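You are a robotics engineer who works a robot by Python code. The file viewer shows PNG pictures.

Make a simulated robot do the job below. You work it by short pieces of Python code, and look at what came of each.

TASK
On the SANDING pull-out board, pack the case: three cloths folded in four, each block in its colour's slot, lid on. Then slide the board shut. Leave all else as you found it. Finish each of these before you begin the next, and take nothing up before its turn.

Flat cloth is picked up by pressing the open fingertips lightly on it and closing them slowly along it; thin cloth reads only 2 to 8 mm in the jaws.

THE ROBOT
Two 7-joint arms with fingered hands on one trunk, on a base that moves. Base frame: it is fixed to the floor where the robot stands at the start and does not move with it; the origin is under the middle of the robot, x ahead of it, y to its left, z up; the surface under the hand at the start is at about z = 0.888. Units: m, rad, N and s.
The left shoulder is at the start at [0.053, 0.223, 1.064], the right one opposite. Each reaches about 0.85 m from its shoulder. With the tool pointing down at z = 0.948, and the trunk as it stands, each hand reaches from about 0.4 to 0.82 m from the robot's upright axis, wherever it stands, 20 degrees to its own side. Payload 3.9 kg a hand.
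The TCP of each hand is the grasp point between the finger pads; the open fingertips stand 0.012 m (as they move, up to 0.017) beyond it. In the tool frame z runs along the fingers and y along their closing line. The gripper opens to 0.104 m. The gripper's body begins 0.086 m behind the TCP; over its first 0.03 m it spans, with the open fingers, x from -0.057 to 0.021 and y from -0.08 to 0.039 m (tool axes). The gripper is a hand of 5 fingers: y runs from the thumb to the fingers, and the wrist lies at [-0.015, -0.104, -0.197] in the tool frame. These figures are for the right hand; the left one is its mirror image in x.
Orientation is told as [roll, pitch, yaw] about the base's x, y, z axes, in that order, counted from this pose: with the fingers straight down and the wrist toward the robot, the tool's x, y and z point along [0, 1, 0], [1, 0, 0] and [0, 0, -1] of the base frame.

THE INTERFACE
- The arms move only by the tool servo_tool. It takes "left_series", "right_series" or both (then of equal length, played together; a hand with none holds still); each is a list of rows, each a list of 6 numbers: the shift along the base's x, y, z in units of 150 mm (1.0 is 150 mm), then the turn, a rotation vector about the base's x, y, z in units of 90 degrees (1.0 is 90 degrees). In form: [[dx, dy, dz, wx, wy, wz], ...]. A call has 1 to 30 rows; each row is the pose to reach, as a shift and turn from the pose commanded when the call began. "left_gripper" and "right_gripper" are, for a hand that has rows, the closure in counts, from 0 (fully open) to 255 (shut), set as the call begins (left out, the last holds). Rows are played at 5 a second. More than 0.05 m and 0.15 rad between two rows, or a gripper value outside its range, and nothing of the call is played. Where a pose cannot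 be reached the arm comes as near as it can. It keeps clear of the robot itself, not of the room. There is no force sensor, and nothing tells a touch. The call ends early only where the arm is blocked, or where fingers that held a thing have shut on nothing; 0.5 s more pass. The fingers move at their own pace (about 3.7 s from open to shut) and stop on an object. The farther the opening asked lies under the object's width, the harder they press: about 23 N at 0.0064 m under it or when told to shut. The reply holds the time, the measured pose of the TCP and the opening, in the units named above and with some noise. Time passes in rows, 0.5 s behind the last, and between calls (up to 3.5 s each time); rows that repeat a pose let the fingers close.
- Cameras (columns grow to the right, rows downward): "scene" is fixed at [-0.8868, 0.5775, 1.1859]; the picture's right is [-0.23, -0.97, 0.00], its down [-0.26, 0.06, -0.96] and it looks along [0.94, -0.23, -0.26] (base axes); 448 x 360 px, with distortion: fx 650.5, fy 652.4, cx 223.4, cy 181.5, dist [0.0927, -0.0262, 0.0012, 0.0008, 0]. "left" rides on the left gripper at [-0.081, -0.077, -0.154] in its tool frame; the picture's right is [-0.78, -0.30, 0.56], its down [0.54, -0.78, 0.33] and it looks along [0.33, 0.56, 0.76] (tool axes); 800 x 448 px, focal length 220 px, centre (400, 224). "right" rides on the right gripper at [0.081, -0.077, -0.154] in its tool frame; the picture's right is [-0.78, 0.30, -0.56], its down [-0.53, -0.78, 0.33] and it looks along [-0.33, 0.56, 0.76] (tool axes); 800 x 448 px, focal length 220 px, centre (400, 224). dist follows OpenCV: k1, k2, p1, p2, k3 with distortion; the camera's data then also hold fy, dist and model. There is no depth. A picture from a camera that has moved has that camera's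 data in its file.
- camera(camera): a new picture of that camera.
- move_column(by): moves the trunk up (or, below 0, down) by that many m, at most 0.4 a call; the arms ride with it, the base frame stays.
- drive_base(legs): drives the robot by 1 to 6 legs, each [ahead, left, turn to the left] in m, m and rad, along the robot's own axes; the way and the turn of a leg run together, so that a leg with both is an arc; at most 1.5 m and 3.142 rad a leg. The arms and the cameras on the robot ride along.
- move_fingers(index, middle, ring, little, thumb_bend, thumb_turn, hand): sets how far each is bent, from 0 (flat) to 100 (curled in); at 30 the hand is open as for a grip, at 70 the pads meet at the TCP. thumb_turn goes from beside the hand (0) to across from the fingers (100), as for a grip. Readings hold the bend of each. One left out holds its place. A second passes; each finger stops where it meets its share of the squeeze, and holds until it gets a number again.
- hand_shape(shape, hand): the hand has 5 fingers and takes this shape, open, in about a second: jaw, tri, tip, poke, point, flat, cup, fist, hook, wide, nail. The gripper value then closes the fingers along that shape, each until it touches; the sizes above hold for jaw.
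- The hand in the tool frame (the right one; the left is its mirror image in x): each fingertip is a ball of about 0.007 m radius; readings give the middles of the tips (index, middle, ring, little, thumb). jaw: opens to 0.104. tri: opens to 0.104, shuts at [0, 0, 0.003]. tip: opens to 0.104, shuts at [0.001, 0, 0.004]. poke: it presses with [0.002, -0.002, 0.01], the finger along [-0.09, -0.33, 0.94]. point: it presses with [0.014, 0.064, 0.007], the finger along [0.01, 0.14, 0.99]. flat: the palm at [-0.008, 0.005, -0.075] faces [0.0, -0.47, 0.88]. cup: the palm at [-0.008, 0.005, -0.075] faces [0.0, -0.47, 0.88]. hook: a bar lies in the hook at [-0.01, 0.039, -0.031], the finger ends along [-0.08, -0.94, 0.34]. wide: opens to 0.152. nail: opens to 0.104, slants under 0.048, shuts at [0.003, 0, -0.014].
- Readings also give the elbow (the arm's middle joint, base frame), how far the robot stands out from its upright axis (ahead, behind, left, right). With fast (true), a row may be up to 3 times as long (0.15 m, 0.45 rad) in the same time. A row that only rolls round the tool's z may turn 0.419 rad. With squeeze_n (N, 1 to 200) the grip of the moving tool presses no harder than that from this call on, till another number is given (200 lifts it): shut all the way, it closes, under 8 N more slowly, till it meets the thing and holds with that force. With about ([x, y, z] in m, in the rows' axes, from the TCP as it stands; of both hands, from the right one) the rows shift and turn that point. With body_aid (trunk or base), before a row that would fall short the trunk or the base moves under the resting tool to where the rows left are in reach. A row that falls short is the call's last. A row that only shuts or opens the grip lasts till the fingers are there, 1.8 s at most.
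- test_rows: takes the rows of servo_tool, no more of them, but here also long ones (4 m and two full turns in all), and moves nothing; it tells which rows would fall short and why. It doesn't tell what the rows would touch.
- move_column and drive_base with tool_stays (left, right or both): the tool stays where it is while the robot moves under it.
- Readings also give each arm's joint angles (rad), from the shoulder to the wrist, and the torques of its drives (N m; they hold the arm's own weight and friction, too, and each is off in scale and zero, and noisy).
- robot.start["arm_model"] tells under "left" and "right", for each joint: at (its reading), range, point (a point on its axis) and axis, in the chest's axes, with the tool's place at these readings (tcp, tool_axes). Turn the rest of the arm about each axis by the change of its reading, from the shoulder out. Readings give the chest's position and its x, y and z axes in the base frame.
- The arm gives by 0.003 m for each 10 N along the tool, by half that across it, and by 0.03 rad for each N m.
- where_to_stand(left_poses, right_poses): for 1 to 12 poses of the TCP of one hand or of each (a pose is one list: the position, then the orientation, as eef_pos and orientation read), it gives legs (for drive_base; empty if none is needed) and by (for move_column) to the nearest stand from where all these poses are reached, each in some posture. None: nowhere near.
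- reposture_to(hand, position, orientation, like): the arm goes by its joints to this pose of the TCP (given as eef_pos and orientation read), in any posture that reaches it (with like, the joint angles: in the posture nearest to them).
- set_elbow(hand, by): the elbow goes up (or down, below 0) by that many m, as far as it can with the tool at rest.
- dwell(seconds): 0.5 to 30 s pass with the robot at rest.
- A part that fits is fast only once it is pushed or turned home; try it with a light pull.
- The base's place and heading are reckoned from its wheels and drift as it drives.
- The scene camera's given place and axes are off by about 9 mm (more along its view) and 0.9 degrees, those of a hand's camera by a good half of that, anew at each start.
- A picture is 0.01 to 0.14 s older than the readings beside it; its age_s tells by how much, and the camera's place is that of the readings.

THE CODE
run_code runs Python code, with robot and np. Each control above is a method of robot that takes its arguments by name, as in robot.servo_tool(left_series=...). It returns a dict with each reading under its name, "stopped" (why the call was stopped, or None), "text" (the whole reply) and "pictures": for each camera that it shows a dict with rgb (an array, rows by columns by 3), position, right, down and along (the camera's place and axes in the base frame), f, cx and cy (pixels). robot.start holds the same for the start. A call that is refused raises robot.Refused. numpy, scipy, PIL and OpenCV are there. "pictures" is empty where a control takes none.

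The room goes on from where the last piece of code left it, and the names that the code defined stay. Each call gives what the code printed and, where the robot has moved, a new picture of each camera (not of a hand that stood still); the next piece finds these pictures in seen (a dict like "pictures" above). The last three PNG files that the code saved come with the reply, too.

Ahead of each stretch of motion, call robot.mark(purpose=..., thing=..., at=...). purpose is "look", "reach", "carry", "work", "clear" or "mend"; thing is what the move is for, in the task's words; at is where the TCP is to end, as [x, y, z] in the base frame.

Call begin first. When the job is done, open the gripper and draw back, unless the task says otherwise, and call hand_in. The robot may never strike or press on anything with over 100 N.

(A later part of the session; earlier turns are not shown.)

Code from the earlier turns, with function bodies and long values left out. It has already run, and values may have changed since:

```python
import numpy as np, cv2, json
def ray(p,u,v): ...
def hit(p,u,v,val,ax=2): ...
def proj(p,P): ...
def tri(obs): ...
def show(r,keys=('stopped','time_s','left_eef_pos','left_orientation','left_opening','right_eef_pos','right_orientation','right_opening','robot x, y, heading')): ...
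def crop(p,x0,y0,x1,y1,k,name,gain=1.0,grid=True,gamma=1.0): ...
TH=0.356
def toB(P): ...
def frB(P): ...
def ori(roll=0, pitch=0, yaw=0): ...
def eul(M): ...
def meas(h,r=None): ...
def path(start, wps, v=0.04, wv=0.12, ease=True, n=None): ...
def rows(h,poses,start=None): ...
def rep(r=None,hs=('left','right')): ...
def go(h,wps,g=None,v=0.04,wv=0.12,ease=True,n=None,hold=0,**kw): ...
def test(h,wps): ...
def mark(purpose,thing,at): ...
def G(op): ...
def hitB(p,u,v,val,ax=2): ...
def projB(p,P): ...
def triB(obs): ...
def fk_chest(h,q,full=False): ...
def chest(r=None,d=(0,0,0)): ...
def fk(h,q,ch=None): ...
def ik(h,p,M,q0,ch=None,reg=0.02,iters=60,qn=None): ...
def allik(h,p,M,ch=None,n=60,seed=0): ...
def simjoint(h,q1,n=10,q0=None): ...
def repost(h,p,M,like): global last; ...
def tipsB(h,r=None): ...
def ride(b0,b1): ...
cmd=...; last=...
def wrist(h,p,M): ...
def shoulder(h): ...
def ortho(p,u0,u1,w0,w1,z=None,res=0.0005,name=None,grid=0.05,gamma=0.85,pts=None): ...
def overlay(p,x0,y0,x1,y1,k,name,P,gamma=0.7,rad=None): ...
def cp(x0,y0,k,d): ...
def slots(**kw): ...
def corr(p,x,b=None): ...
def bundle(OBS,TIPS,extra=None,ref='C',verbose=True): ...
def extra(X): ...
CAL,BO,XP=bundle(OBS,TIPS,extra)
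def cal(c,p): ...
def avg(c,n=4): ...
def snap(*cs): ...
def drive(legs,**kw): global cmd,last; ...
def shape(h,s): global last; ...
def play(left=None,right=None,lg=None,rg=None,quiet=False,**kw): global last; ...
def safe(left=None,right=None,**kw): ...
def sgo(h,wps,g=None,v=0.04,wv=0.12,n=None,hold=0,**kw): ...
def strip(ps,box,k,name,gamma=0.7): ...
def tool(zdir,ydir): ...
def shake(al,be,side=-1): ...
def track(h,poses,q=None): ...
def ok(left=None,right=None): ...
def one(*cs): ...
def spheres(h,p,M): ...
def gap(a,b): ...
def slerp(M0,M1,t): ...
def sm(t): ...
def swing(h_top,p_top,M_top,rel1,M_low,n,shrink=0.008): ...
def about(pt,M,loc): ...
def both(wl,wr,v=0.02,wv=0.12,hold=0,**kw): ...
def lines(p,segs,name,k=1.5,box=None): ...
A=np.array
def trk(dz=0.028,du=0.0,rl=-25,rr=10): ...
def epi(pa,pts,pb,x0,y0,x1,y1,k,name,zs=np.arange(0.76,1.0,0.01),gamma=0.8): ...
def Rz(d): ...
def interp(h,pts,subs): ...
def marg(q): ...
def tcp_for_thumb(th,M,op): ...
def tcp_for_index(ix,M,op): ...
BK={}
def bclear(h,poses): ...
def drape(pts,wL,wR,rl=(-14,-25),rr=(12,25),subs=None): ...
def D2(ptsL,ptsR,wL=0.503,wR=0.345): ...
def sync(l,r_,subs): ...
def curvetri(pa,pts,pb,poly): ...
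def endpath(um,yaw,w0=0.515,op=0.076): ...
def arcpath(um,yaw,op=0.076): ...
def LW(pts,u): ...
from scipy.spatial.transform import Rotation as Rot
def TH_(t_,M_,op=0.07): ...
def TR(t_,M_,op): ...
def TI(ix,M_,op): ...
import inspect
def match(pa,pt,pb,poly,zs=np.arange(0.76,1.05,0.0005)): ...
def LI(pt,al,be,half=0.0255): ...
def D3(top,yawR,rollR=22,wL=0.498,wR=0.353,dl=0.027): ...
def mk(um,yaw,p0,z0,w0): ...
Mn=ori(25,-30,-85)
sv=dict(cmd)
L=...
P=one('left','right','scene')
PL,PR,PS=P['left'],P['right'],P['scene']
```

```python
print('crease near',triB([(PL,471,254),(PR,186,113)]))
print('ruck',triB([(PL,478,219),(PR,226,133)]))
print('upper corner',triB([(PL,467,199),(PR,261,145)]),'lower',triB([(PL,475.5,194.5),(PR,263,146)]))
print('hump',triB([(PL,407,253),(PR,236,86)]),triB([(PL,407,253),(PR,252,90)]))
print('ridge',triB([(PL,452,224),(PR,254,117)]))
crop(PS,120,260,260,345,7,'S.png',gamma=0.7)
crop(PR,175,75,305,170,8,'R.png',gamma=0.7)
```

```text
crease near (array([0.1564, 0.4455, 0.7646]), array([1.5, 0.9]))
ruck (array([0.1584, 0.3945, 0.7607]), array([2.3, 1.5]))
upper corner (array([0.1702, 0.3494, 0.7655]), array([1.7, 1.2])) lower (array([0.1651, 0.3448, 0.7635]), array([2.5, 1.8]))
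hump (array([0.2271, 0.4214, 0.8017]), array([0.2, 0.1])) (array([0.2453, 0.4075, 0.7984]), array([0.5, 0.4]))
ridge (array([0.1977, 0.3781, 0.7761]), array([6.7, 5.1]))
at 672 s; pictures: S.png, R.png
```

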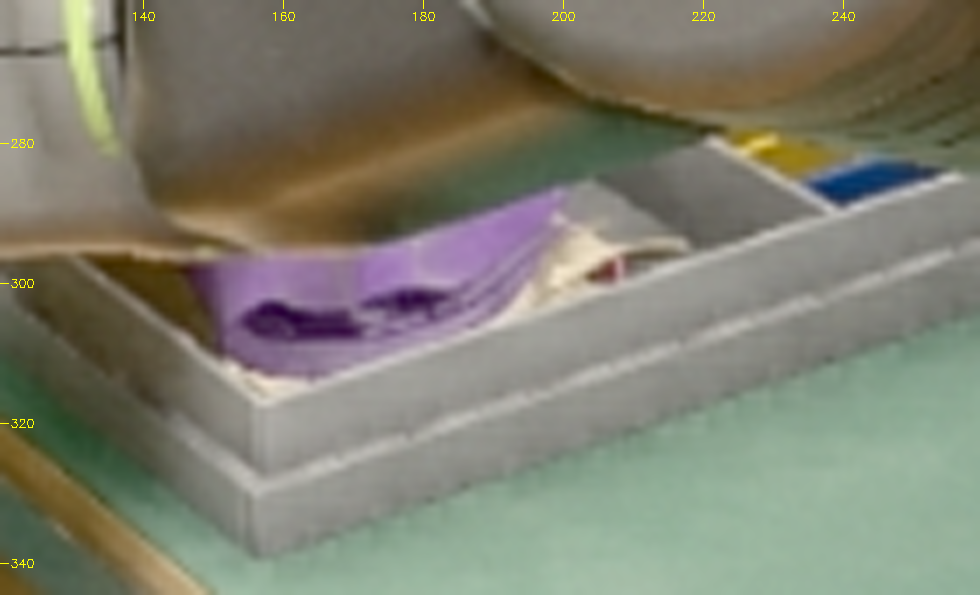

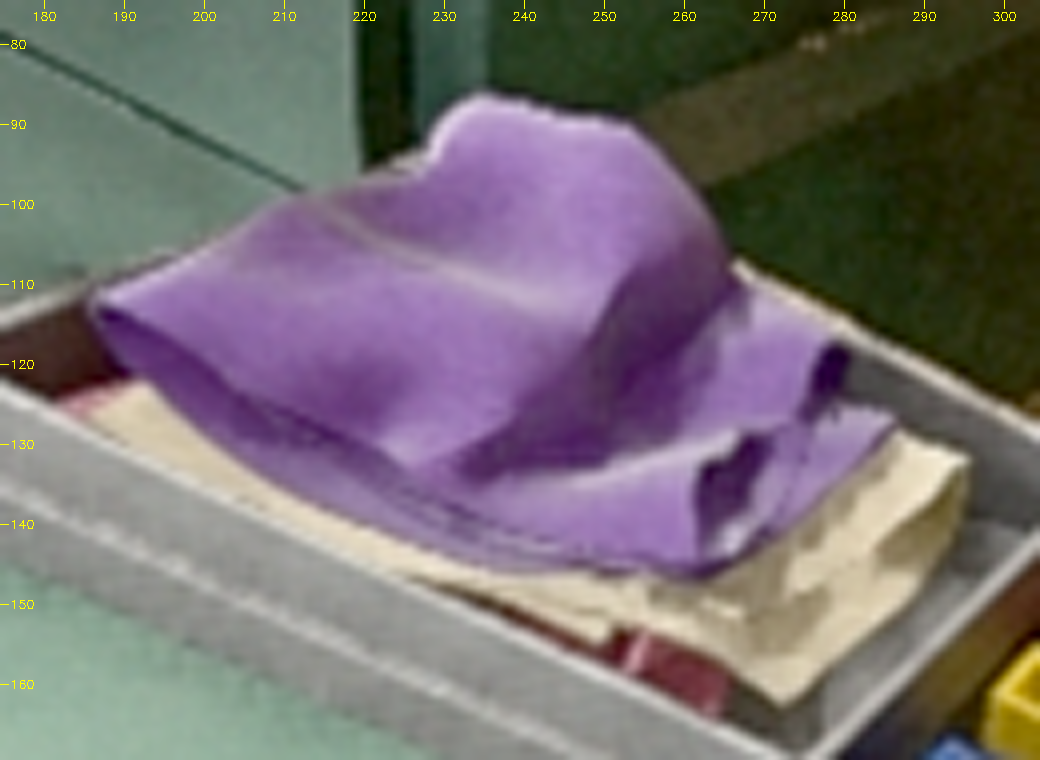

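```python
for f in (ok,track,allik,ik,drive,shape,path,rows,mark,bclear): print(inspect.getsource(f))
print({k:np.round(A(v),4).tolist() for k,v in BK.items()})
print({k:np.round(A(v),4).tolist() for k,v in XP.items()})
```

```text
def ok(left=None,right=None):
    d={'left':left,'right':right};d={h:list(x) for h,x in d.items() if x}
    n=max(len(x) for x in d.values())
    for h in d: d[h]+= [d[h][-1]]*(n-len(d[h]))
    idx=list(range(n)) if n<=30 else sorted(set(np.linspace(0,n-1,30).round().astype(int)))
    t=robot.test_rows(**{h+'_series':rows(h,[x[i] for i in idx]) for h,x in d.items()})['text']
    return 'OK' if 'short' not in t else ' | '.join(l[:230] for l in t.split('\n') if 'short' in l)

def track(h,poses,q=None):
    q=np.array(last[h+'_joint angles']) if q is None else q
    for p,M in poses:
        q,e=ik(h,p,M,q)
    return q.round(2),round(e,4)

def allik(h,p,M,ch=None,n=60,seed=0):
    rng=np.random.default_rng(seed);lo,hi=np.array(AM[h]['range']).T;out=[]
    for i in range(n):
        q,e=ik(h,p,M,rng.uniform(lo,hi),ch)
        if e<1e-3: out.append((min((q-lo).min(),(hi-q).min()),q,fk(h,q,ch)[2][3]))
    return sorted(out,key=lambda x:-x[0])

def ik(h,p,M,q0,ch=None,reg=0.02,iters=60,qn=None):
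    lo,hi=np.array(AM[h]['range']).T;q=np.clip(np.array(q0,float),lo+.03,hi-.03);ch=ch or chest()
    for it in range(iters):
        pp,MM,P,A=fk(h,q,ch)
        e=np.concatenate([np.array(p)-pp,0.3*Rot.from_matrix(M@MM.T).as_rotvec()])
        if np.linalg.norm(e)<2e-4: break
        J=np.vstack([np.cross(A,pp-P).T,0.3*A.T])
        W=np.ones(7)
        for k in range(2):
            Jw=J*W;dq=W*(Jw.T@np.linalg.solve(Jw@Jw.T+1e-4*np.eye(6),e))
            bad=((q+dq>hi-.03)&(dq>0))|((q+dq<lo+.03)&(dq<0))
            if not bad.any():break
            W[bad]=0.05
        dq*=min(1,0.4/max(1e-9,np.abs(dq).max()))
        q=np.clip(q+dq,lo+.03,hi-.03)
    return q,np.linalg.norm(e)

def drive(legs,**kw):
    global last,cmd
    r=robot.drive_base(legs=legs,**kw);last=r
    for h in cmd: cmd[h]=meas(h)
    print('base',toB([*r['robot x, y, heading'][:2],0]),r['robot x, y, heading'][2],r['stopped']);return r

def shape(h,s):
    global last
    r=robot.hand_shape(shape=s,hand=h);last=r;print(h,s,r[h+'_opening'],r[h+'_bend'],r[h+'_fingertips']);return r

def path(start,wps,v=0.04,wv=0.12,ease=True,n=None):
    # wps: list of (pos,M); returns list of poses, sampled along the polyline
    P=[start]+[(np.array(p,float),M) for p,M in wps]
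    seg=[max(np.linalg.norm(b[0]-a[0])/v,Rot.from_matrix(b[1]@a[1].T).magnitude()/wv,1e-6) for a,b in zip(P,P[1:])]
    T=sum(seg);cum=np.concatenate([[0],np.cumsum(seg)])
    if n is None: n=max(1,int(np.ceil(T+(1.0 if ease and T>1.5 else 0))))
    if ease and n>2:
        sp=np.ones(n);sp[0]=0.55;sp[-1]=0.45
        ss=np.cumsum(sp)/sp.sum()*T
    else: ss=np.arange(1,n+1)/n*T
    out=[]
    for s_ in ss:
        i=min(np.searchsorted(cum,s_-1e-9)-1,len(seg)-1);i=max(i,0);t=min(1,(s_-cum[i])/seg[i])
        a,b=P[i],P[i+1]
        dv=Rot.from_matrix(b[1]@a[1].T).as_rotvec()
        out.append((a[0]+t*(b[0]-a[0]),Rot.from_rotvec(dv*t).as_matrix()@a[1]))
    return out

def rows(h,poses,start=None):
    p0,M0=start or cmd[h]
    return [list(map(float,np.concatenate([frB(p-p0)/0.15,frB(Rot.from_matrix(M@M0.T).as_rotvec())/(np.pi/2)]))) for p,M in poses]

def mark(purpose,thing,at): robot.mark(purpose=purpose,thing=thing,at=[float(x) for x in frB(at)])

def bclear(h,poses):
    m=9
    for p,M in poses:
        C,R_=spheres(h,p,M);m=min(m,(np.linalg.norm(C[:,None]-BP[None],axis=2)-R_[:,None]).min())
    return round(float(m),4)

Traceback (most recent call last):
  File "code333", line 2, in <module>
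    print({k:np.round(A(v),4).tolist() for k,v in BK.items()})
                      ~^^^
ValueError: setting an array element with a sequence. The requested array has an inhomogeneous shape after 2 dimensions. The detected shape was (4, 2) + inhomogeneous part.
at 672 s; pictures: none, as the robot has not moved
```

```python
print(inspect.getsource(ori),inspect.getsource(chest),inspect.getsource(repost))
BL={'yellow':((-0.172,0.3214),64.4),'green':((-0.1827,0.2509),-21.4),'red':((-0.1679,0.1753),16.7),'blue':((-0.142,0.111),9.6),'orange':((-0.1557,-0.031),81.5),'white':((-0.190,-0.108),-14.6)}
SL={'blue':(0.159,0.2687),'yellow':(0.2032,0.2686),'red':(0.247,0.2688),'white':(0.159,0.1996),'green':(0.2026,0.1995),'orange':(0.247,0.1995)}
def GM(yaw,roll=0,pitch=0):
    # hand for a block whose normal has this yaw: roll about the closing line, pitch about the block's length
    return Rz(yaw)@Rot.from_euler('x',roll,degrees=True).as_matrix()@Rot.from_euler('y',pitch,degrees=True).as_matrix()@ori(0,0,0)
def basepose(p,M):
    e=eul(M);Mb=Rot.from_euler('xyz',e,degrees=True);Mb=Rot.from_euler('z',TH)*Mb
    return [float(x) for x in np.r_[frB(p),Mb.as_euler('xyz')]]
print(basepose(*meas('right')),last['right_eef_pos'],last['right_orientation'])
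for roll,pitch in [(0,0),(0,-8),(10,-8),(15,-10)]:
    ps=[]
    for k in BL:
        pt=pitch if k in('red','orange') else 0
        ps+=[basepose(A([*BL[k][0],0.765]),GM(BL[k][1],roll,pt)),basepose(A([*SL[k],0.768]),GM(0,roll,pt))]
    t=robot.where_to_stand(right_poses=ps);print(roll,pitch,t['text'][:300])
```

```text
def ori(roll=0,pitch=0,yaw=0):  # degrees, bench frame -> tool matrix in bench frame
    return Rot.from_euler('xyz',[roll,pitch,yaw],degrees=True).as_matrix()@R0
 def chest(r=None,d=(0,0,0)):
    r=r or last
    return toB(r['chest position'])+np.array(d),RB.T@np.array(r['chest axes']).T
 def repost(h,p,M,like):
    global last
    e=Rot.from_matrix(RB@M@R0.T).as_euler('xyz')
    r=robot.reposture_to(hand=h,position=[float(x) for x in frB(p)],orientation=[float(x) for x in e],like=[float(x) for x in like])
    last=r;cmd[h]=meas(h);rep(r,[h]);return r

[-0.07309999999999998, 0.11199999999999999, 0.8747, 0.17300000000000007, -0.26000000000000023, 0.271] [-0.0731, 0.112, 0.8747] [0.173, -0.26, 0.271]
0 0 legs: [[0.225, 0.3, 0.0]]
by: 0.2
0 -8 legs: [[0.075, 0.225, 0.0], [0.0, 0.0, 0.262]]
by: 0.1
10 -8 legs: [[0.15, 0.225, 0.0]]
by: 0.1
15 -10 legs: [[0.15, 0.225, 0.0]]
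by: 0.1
at 672 s; pictures: scene
```

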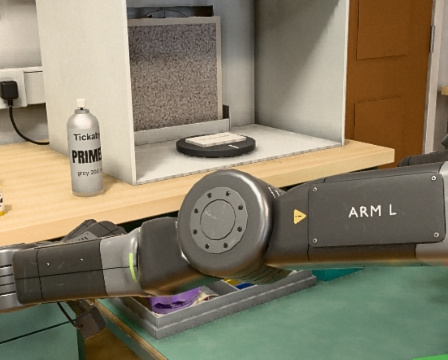

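```python
def here(h,poses):
    t=robot.where_to_stand(**{h+'_poses':[basepose(*x) for x in poses]})
    return t['text'].replace('\n',' ')
for k in BL:
    pt=-8 if k in('red','orange') else 0
    for h in('right','left'):
        out=[]
        for roll in (-25,0,12,25):
            yw=BL[k][1]
            if h=='left' and k in('orange',): yw-=180
            a_=here(h,[(A([*BL[k][0],0.765]),GM(yw,roll,pt))]);b_=here(h,[(A([*SL[k],0.768]),GM(0,roll,pt))])
            out.append('%d:%s/%s'%(roll,'Y' if a_.startswith('legs: [] by: 0.0') or a_=='legs: [] by: 0' else a_[6:].replace(' ',''),'Y' if b_.startswith('legs: [] by: 0.0') or b_=='legs: [] by: 0' else b_[6:].replace(' ','')))
        print(k,h,out)
```

```text
yellow right ['-25:Y/[[0.15,0.15,0.0]]by:0.0', '0:Y/[[0.075,0.075,0.0]]by:-0.1', '12:Y/[[0.075,0.075,0.0]]by:-0.1', '25:Y/[[0.075,0.0,0.0]]by:-0.1']
yellow left ['-25:[]by:0.1/[]by:-0.1', '0:Y/[[0.075,0.0,0.0]]by:0.0', '12:Y/[[0.075,0.0,0.0]]by:0.0', '25:Y/[[0.075,-0.075,0.0]]by:0.0']
green right ['-25:[[0.0,0.075,0.0]]by:0.0/[[0.15,0.075,0.0]]by:0.0', '0:Y/[[0.075,0.0,0.0]]by:-0.1', '12:Y/[[0.075,0.0,0.0]]by:-0.1', '25:Y/[[0.075,0.075,0.0]]by:0.0']
green left ['-25:Y/[]by:-0.1', '0:[]by:0.1/[[0.075,0.0,0.0]]by:0.0', '12:[]by:0.1/[[0.075,-0.075,0.0]]by:0.0', '25:Y/[[0.075,0.0,0.0]]by:-0.1']
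red right ['-25:Y/[[0.15,0.075,0.0]]by:-0.1', '0:Y/[[0.15,0.075,0.0]]by:0.0', '12:Y/[[0.075,0.075,0.0]]by:-0.1', '25:Y/[[0.075,0.075,0.0]]by:-0.1']
red left ['-25:Y/[[0.075,0.0,0.0]]by:-0.1', '0:Y/[[0.075,-0.075,0.0]]by:0.0', '12:Y/[[0.075,0.0,0.0]]by:-0.1', '25:Y/[[0.075,0.0,0.0]]by:-0.1']
blue right ['-25:Y/[[0.15,0.075,0.0]]by:0.0', '0:Y/[[0.075,0.0,0.0]]by:-0.1', '12:Y/[[0.075,0.075,0.0]]by:0.0', '25:Y/[[0.075,0.075,0.0]]by:0.0']
blue left ['-25:Y/[]by:-0.1', '0:Y/[]by:-0.1', '12:[]by:0.1/[]by:-0.1', '25:[]by:0.1/[]by:-0.1']
orange right ['-25:Y/[[0.15,0.0,0.0]]by:-0.1', '0:Y/[[0.075,0.075,0.0]]by:-0.1', '12:Y/[[0.075,0.0,0.0]]by:-0.1', '25:Y/[[0.075,0.0,0.0]]by:-0.1']
orange left ['-25:[[0.0,0.0,-0.262]]by:0.0/[[0.075,0.0,0.0]]by:-0.1', '0:[]by:0.1/[[0.075,0.0,0.0]]by:-0.1', '12:[]by:0.1/[[0.075,0.0,0.0]]by:-0.1', '25:Y/[[0.075,0.0,0.0]]by:-0.1']
white right ['-25:[]by:0.1/[[0.075,0.075,0.0]]by:-0.1', '0:[]by:0.1/[[0.075,0.075,0.0]]by:0.0', '12:[]by:0.1/[[0.075,0.0,0.0]]by:0.0', '25:[]by:0.1/[]by:-0.1']
white left ['-25:Y/[]by:-0.1', '0:[[0.0,-0.075,0.0]]by:0.0/[]by:-0.1', '12:[[0.0,-0.075,0.0]]by:0.1/[]by:-0.1', '25:[[0.0,-0.15,0.0]]by:0.1/[[0.075,-0.075,0.0]]by:0.0']
at 672 s; pictures: scene
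```

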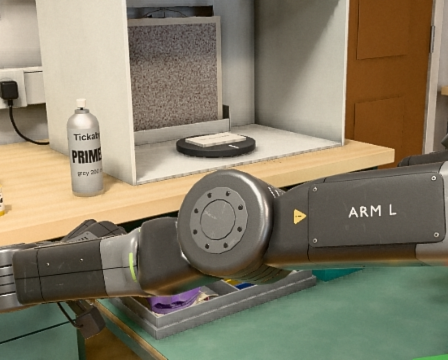

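```python
def okp(h,wps,start=None,other=None):
    ps=path(start or cmd[h],wps,0.045,0.14)
    return ok(**{h:ps})
via=[(A([0.15,0.47,0.87]),ori(22,-28,-70)),(A([0.0,0.33,0.89]),ori(5,-12,-15))]
def trial(k,roll,pitch,yaw=None):
    yw=BL[k][1] if yaw is None else yaw
    Mp_=GM(yw,roll,pitch);Ms=GM(0,roll,pitch)
    w=via+[(A([*BL[k][0],0.83]),Mp_),(A([*BL[k][0],0.763]),Mp_),(A([*BL[k][0],0.83]),Mp_),(A([SL[k][0]-0.04,SL[k][1],0.82]),Ms),(A([*SL[k],0.79]),Ms),(A([*SL[k],0.766]),Ms)]
    ps=path(cmd['left'],w,0.045,0.14)
    t=robot.test_rows(left_series=rows('left',[ps[i] for i in sorted(set(np.linspace(0,len(ps)-1,30).round().astype(int)))]),right_series=rows('right',[(A([0.10,-0.14,0.92]),ori(15,-15,20))]*30))['text']
    print(k,roll,pitch,'OK' if 'short' not in t else ' | '.join(l[:170] for l in t.split('\n') if 'short' in l))
for a_ in [('red',0,-8),('orange',0,-8,-98.5),('orange',12,-8,-98.5),('orange',-12,-8,-98.5),('yellow',0,0),('yellow',0,0,-115.6),('green',0,0),('green',-15,0),('green',15,0),('blue',0,0),('white',-25,0),('white',-15,0),('white',0,0)]: trial(*a_)
```

```text
Traceback (most recent call last):
  File "code336", line 12, in <module>
    for a_ in [('red',0,-8),('orange',0,-8,-98.5),('orange',12,-8,-98.5),('orange',-12,-8,-98.5),('yellow',0,0),('yellow',0,0,-115.6),('green',0,0),('green',-15,0),('green',15,0),('blue',0,0),('white',-25,0),('white',-15,0),('white',0,0)]: trial(*a_)
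                                                                                                                                                                                                                                                ~~~~~^^^^^
  File "code336", line 10, in trial
    t=robot.test_rows(left_series=rows('left',[ps[i] for i in sorted(set(np.linspace(0,len(ps)-1,30).round().astype(int)))]),right_series=rows('right',[(A([0.10,-0.14,0.92]),ori(15,-15,20))]*30))['text']
      ~~~~~~~~~~~~~~~^^^^^^^^^^^^^^^^^^^^^^^^^^^^^^^^^^^^^^^^^^^^^^^^^^^^^^^^^^^^^^^^^^^^^^^^^^^^^^^^^^^^^^^^^^^^^^^^^^^^^^^^^^^^^^^^^^^^^^^^^^^^^^^^^^^^^^^^^^^^^^^^^^^^^^^^^^^^^^^^^^^^^^^^^^^^^^
Refused: give rows for one hand, or as many for the one as for the other
at 672 s; pictures: none, as the robot has not moved
```

```python
PARK=(A([0.10,-0.14,0.92]),ori(15,-15,20))
def trial(k,roll,pitch,yaw=None,h='left'):
    yw=BL[k][1] if yaw is None else yaw
    Mp_=GM(yw,roll,pitch);Ms=GM(0,roll,pitch)
    w=via+[(A([*BL[k][0],0.83]),Mp_),(A([*BL[k][0],0.763]),Mp_),(A([*BL[k][0],0.83]),Mp_),(A([SL[k][0]-0.04,SL[k][1],0.82]),Ms),(A([*SL[k],0.79]),Ms),(A([*SL[k],0.766]),Ms)]
    t=robot.test_rows(left_series=rows('left',w),right_series=rows('right',[PARK]*len(w)))['text']
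    print(k,roll,pitch,yaw,'OK' if 'short' not in t else ' | '.join(l[:170] for l in t.split('\n') if 'short' in l))
for a_ in [('red',0,-8),('orange',0,-8,-98.5),('orange',12,-8,-98.5),('orange',-12,-8,-98.5),('yellow',0,0),('yellow',0,0,-115.6),('green',0,0),('green',-15,0),('green',15,0),('blue',0,0),('white',-25,0),('white',-15,0),('white',0,0)]: trial(*a_)
```

```text
red 0 -8 None OK
orange 0 -8 -98.5 OK
orange 12 -8 -98.5 OK
orange -12 -8 -98.5 OK
yellow 0 0 None OK
yellow 0 0 -115.6 OK
green 0 0 None left hand would fall short: row 3, 4, 5 (row 3: joint 4 at its end (1 is at the shoulder); short by 0.085 m and 0.105 rad; another posture of the arm reaches the last pos
green -15 0 None left hand would fall short: row 3, 4, 5 (row 3: joint 4 at its end (1 is at the shoulder); short by 0.072 m and 0.14 rad; another posture of the arm reaches the last pose
green 15 0 None left hand would fall short: row 3, 4, 5 (row 3: joint 4 at its end (1 is at the shoulder); short by 0.092 m and 0.14 rad; another posture of the arm reaches the last pose
blue 0 0 None OK
white -25 0 None OK
white -15 0 None OK
white 0 0 None left hand would fall short: row 3, 4, 5 (row 3: joint 2 at its end (1 is at the shoulder); short by 0.011 m and 0.0 rad; another posture of the arm reaches the last pose;
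at 672 s; pictures: scene
```

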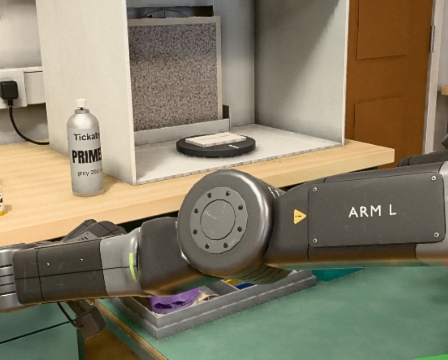

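```python
for a_ in [('green',-25,0),('green',-30,0),('green',-22,8),('green',25,0),('green',30,0),('green',25,6),('green',0,14),('white',-8,0)]: trial(*a_)
```

```text
green -25 0 None left hand would fall short: row 3, 4, 5 (row 3: joint 4 at its end (1 is at the shoulder); short by 0.053 m and 0.157 rad; another posture of the arm reaches the last pos
green -30 0 None left hand would fall short: row 3, 5 (row 3: joint 4 at its end (1 is at the shoulder); short by 0.033 m and 0.105 rad; another posture of the arm reaches the last pose; 
green -22 8 None OK
green 25 0 None left hand would fall short: row 3, 4, 5 (row 3: joint 4, 6 at its end (1 is at the shoulder); short by 0.092 m and 0.192 rad; another posture of the arm reaches the last 
green 30 0 None left hand would fall short: row 3, 4, 5 (row 3: joint 4, 6 at its end (1 is at the shoulder); short by 0.092 m and 0.227 rad; another posture of the arm reaches the last 
green 25 6 None left hand would fall short: row 3, 5 (row 3: joint 4, 6 at its end (1 is at the shoulder); short by 0.053 m and 0.122 rad; another posture of the arm reaches the last pos
green 0 14 None OK
white -8 0 None OK
at 672 s; pictures: scene
```

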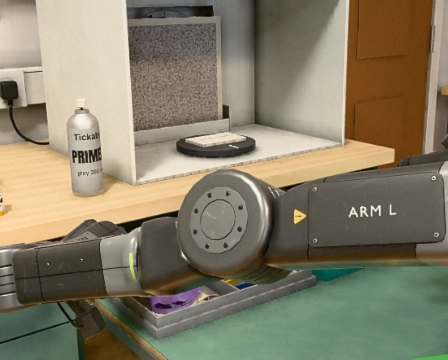

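```python
Mred=GM(16.7,0,-8)
hv=A([-0.168,0.175,0.812])
mark('reach','red block',[-0.168,0.175,0.762])
shape('left','tri')
wl=via+[(A([-0.15,0.19,0.85]),Mred),(hv,Mred)]
a=path(cmd['left'],wl,0.04,0.14)
b=path(cmd['right'],[(A([0.04,-0.02,0.92]),ori(12,-15,10)),PARK],0.035,0.14);b+=[b[-1]]*(len(a)-len(b))
print(len(a),round(min(gap(x,y) for x,y in zip(a,b)),3),ok(left=a,right=b))
r=safe(left=a,right=b,lg=G(0.04))
P=one('left','right');PL,PR=P['left'],P['right']
crop(PL,340,190,520,370,5,'L.png',gamma=0.8)
print(r['left_fingertips'])
```

```text
left tri 0.0948 [31.0, 34.0, 95.0, 96.0, 34.0, 98.0] [[-0.0081, 0.0578, 0.003], [0.0099, 0.0539, 0.004], [0.0252, -0.0066, -0.0542], [0.037, -0.0083, -0.0622], [-0.0005, -0.0588, 0.0018]]
17 0.257 OK
t 678.5 stopped: None
  left [-0.1678  0.1743  0.8125] [ 0.3 -8.  16.7] open 0.0397 err [ 0.2 -0.7  0.5] elbow [-0.122  0.383  1.08 ] 
     q [1.778, 0.108, -1.913, 2.375, 0.951, -1.969, 2.553] tq [18.26, 0.12, 6.09, 1.4, -0.41, -0.47, -0.02]
  right [ 0.1004 -0.1406  0.9199] [ 15.2 -15.2  19.7] open 0.0248 err [ 0.4 -0.6 -0.1] elbow [-0.296 -0.363  1.016] 
     q [1.344, 1.094, -1.033, 1.611, 1.576, -0.845, 0.112] tq [10.69, 2.61, 4.81, 1.9, 0.17, 0.86, -0.11]
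[[-0.0081, 0.0267, 0.0037], [0.0093, 0.0269, 0.0041], [0.0252, -0.0066, -0.0542], [0.037, -0.0083, -0.0622], [-0.0003, -0.0283, 0.0036]]
at 678 s; pictures: scene, right, left, L.png
```

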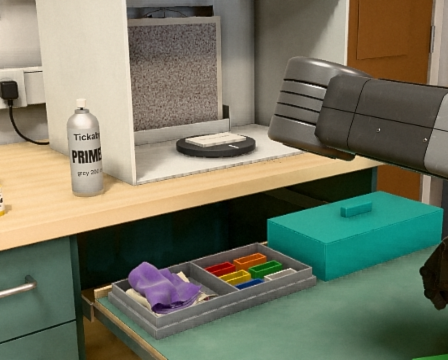

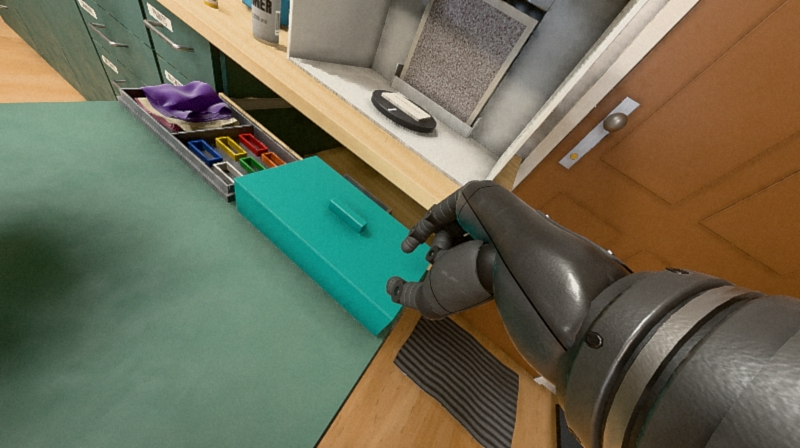

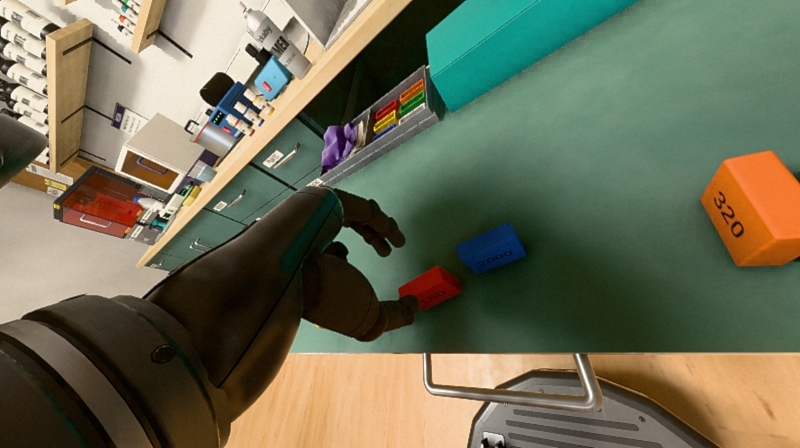

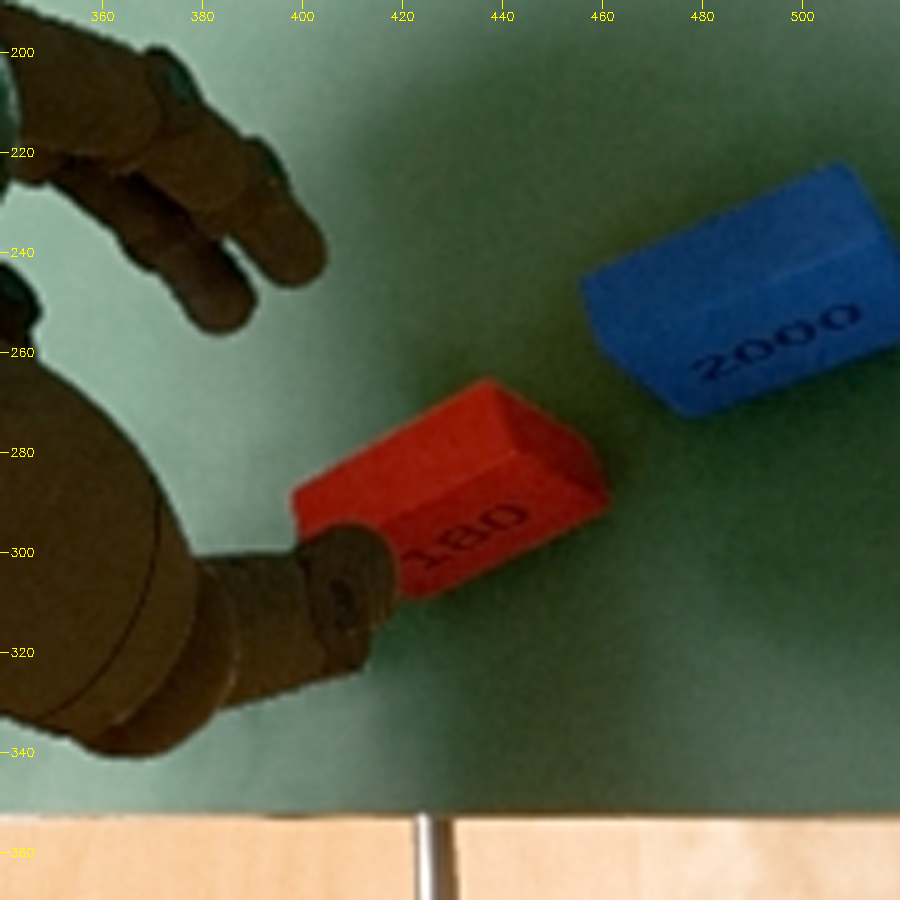

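```python
P=one('left','right','scene');PL,PR,PS=P['left'],P['right'],P['scene']
crop(PS,100,245,240,345,8,'S.png',gamma=0.8)
crop(PR,110,65,260,150,7,'R.png',gamma=0.7)
crop(PL,300,100,380,185,10,'L.png',gamma=0.7)
```

```text
at 678 s; pictures: S.png, R.png, L.png
```

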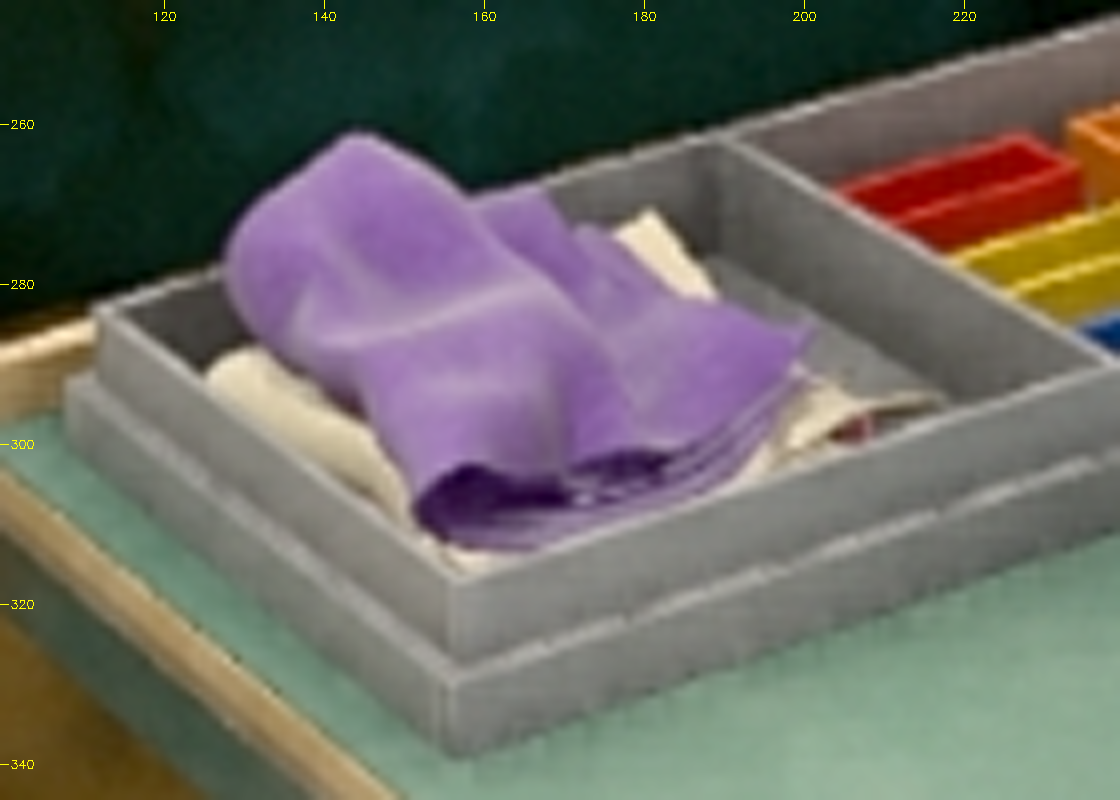

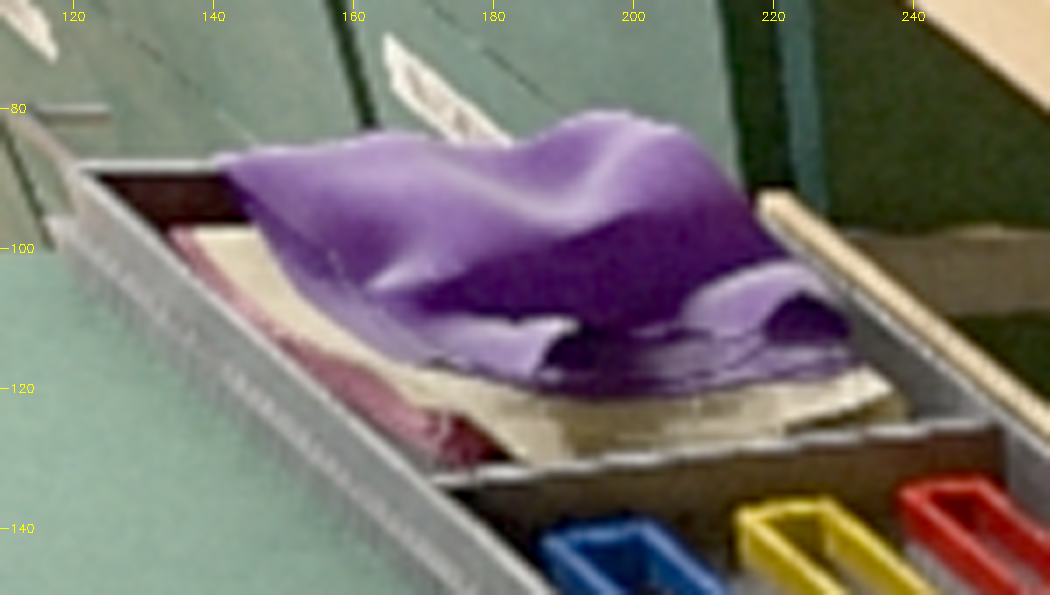

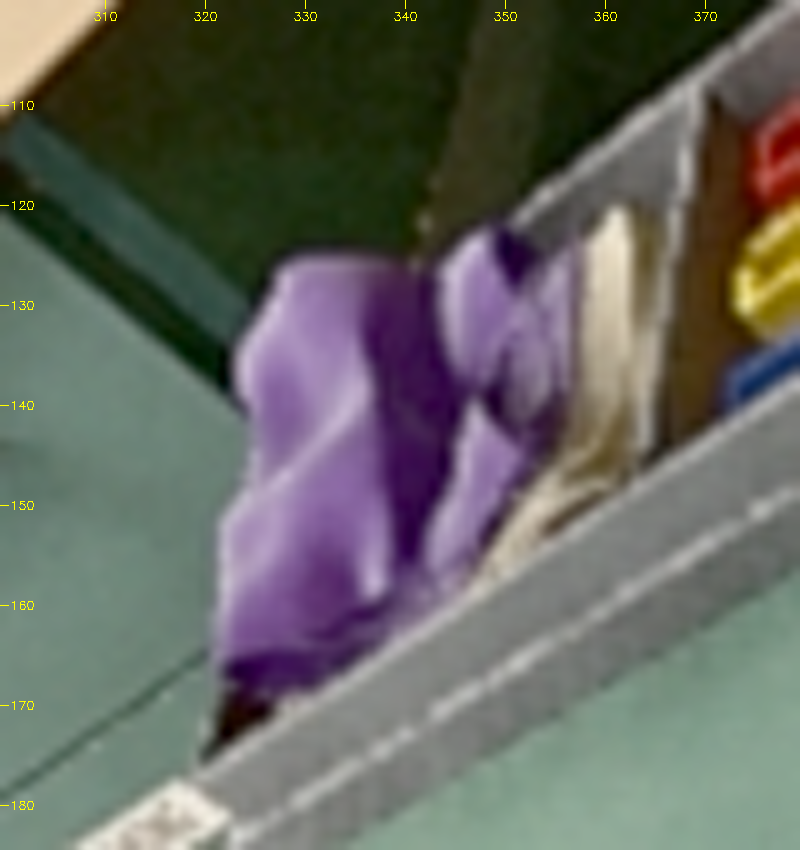

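```python
Mt=ori(0,-16,-5)
L=path(cmd['left'],[(A([-0.12,0.21,0.855]),ori(0,-10,10)),(A([0.16,0.385,0.855]),Mt),(A([0.222,0.405,0.822]),Mt)],0.04,0.14)
sv=dict(cmd);cmd['left']=L[-1]
L+=interp('left',[(A([0.224,0.407,0.806]),Mt),(A([0.224,0.417,0.790]),Mt),(A([0.224,0.422,0.778]),Mt),(A([0.224,0.422,0.778]),Mt)],[2,2,2,1]);cmd.update(sv)
print(len(L),ok(left=L))
mark('mend','purple cloth (smooth it flat)',L[-1][0])
r=safe(left=L,lg=G(0.022))
P=one('left','right','scene');PL,PR,PS=P['left'],P['right'],P['scene']
crop(PL,320,200,500,380,5,'L.png',gamma=0.7)
crop(PR,110,50,260,150,7,'R.png',gamma=0.7)
print(tipsB('left'))
```

```text
20 OK
t 682.7 stopped: None
  left [0.2241 0.422  0.7775] [  0.1 -16.   -5. ] open 0.0235 err [ 0.1  0.  -0.5] elbow [-0.184  0.559  1.067] 
     q [1.752, 0.682, -2.084, 1.211, 0.846, -0.389, 1.143] tq [26.74, -0.35, 8.26, -1.66, -0.32, 0.27, 0.06]
[[0.2412 0.4108 0.7795]
 [0.2435 0.4296 0.7789]
 [0.2042 0.4488 0.8295]
 [0.2023 0.461  0.8351]
 [0.2069 0.4237 0.769 ]]
at 683 s; pictures: scene, left, L.png, R.png
```

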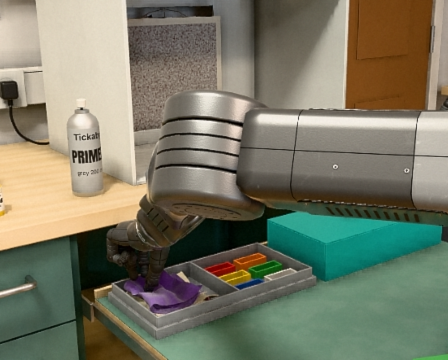

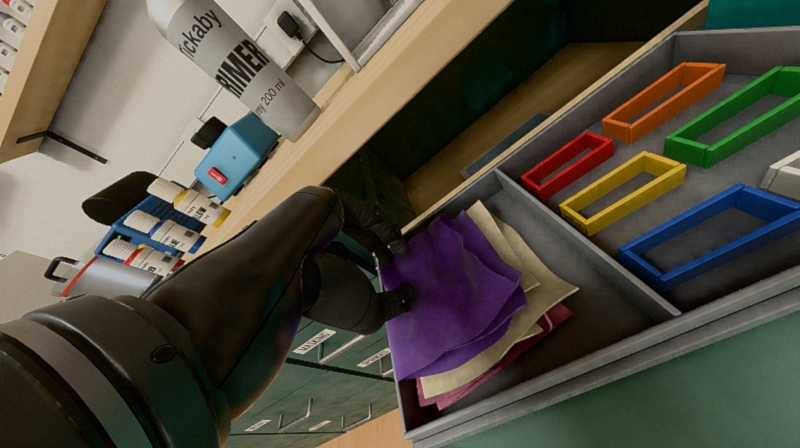

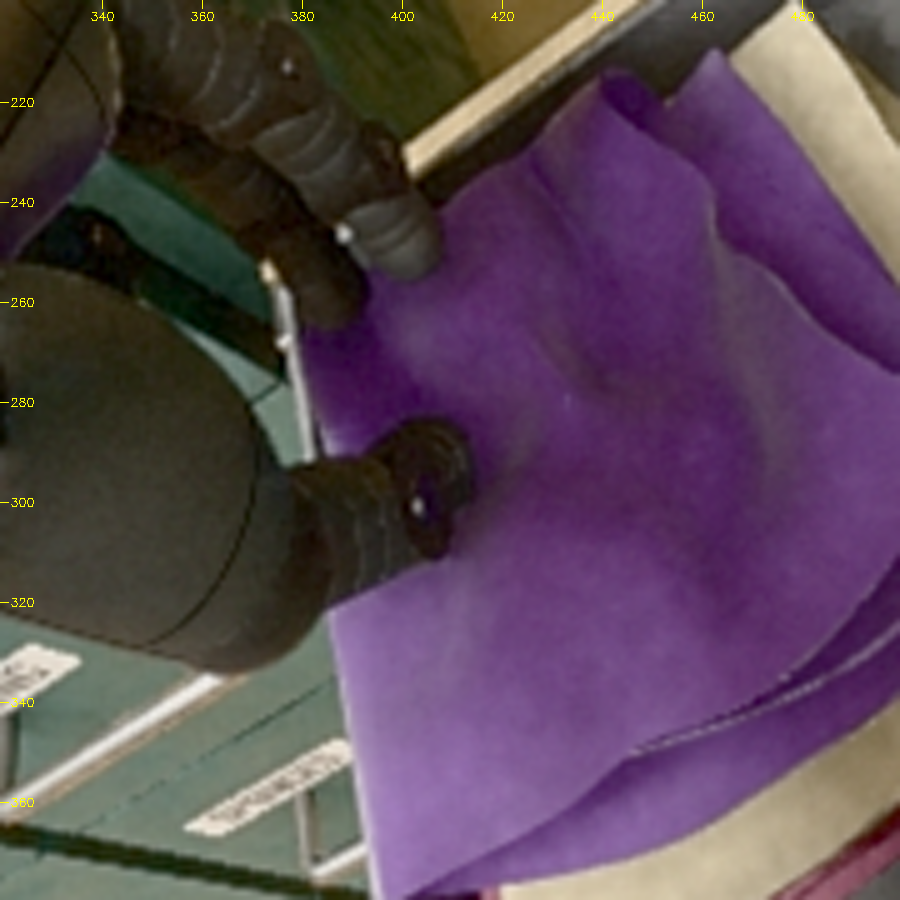

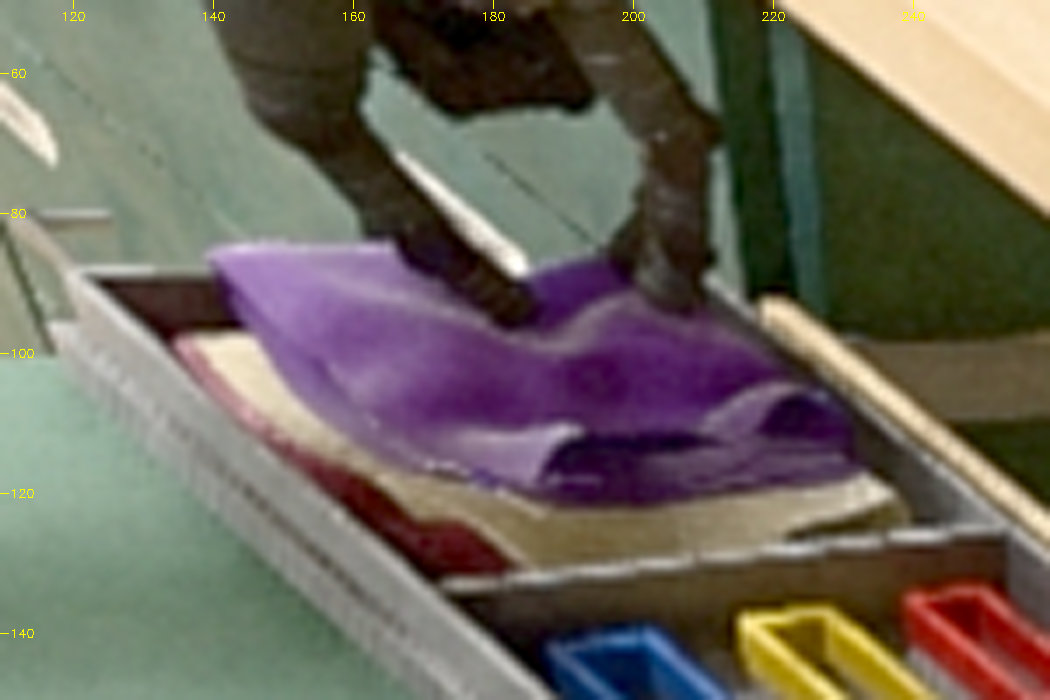

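```python
print(triB([(PL,396,381),(PR,139.5,86)]))
crop(PL,350,180,600,430,4,'L.png',gamma=0.6)
crop(PS,100,255,240,345,8,'S.png',gamma=0.8)
for p in [(396,381),(386,322),(380,270)]: print([np.round(hitB(PL,*p,z,2),3) for z in (0.763,0.77,0.777)])
for p in [(403,430),(384,290),(375,255)]: print('rim',np.round(hitB(PL,*p,0.763,2),4))
```

```text
(array([0.1561, 0.4466, 0.7708]), array([1.5, 0.6]))
[array([0.158, 0.452, 0.763]), array([0.156, 0.447, 0.77 ]), array([0.153, 0.442, 0.777])]
[array([0.2  , 0.453, 0.763]), array([0.196, 0.448, 0.77 ]), array([0.191, 0.443, 0.777])]
[array([0.254, 0.45 , 0.763]), array([0.247, 0.445, 0.77 ]), array([0.239, 0.44 , 0.777])]
rim [0.1333 0.453  0.763 ]
rim [0.2294 0.4497 0.763 ]
rim [0.2773 0.4538 0.763 ]
at 683 s; pictures: L.png, S.png
```

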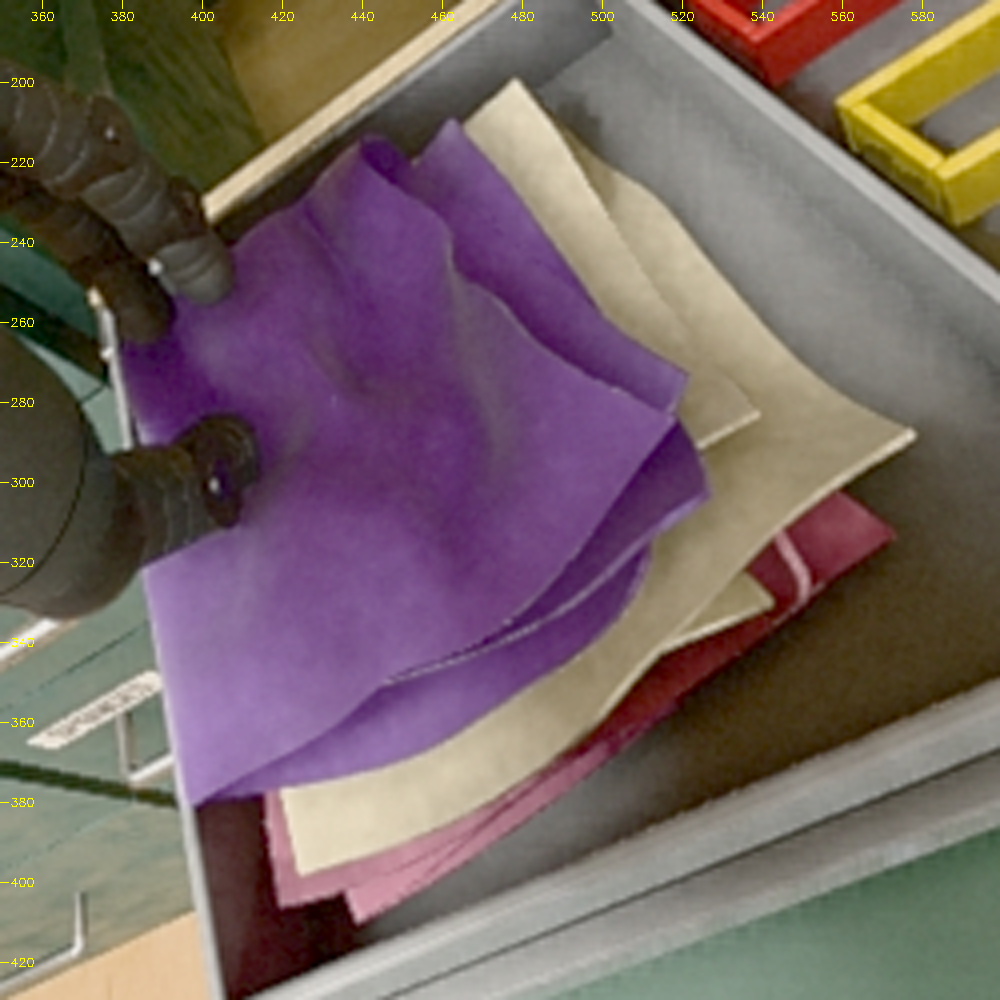

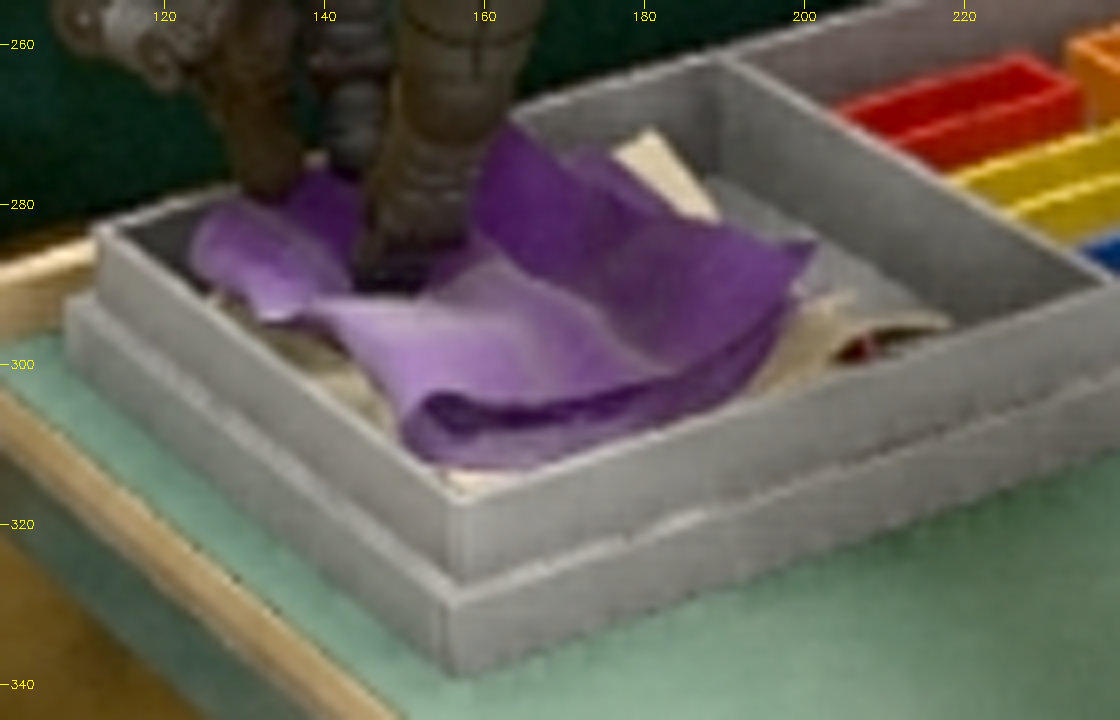

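```python
mark('clear','purple cloth',[0.19,0.40,0.845])
L=interp('left',[(A([0.224,0.421,0.795]),Mt),(A([0.215,0.418,0.822]),Mt),(A([0.18,0.40,0.85]),Mt)],[2,2,2])
r=safe(left=L,lg=G(0.024))
P=one('left','right','scene');PL,PR,PS=P['left'],P['right'],P['scene']
crop(PS,100,255,240,345,8,'S.png',gamma=0.8)
crop(PR,110,50,260,150,7,'R.png',gamma=0.7)
crop(PL,340,170,540,370,5,'L.png',gamma=0.6)
```

```text
t 684.4 stopped: None
  left [0.1798 0.3995 0.8498] [  0.1 -16.   -4.9] open 0.0254 err [-0.2 -0.5 -0.2] elbow [-0.212  0.589  1.111] 
     q [1.951, 0.798, -2.096, 1.536, 0.84, -0.588, 1.201] tq [25.16, -2.33, 8.44, -2.3, -0.34, 0.31, -0.06]
at 684 s; pictures: scene, left, S.png, R.png, L.png
```

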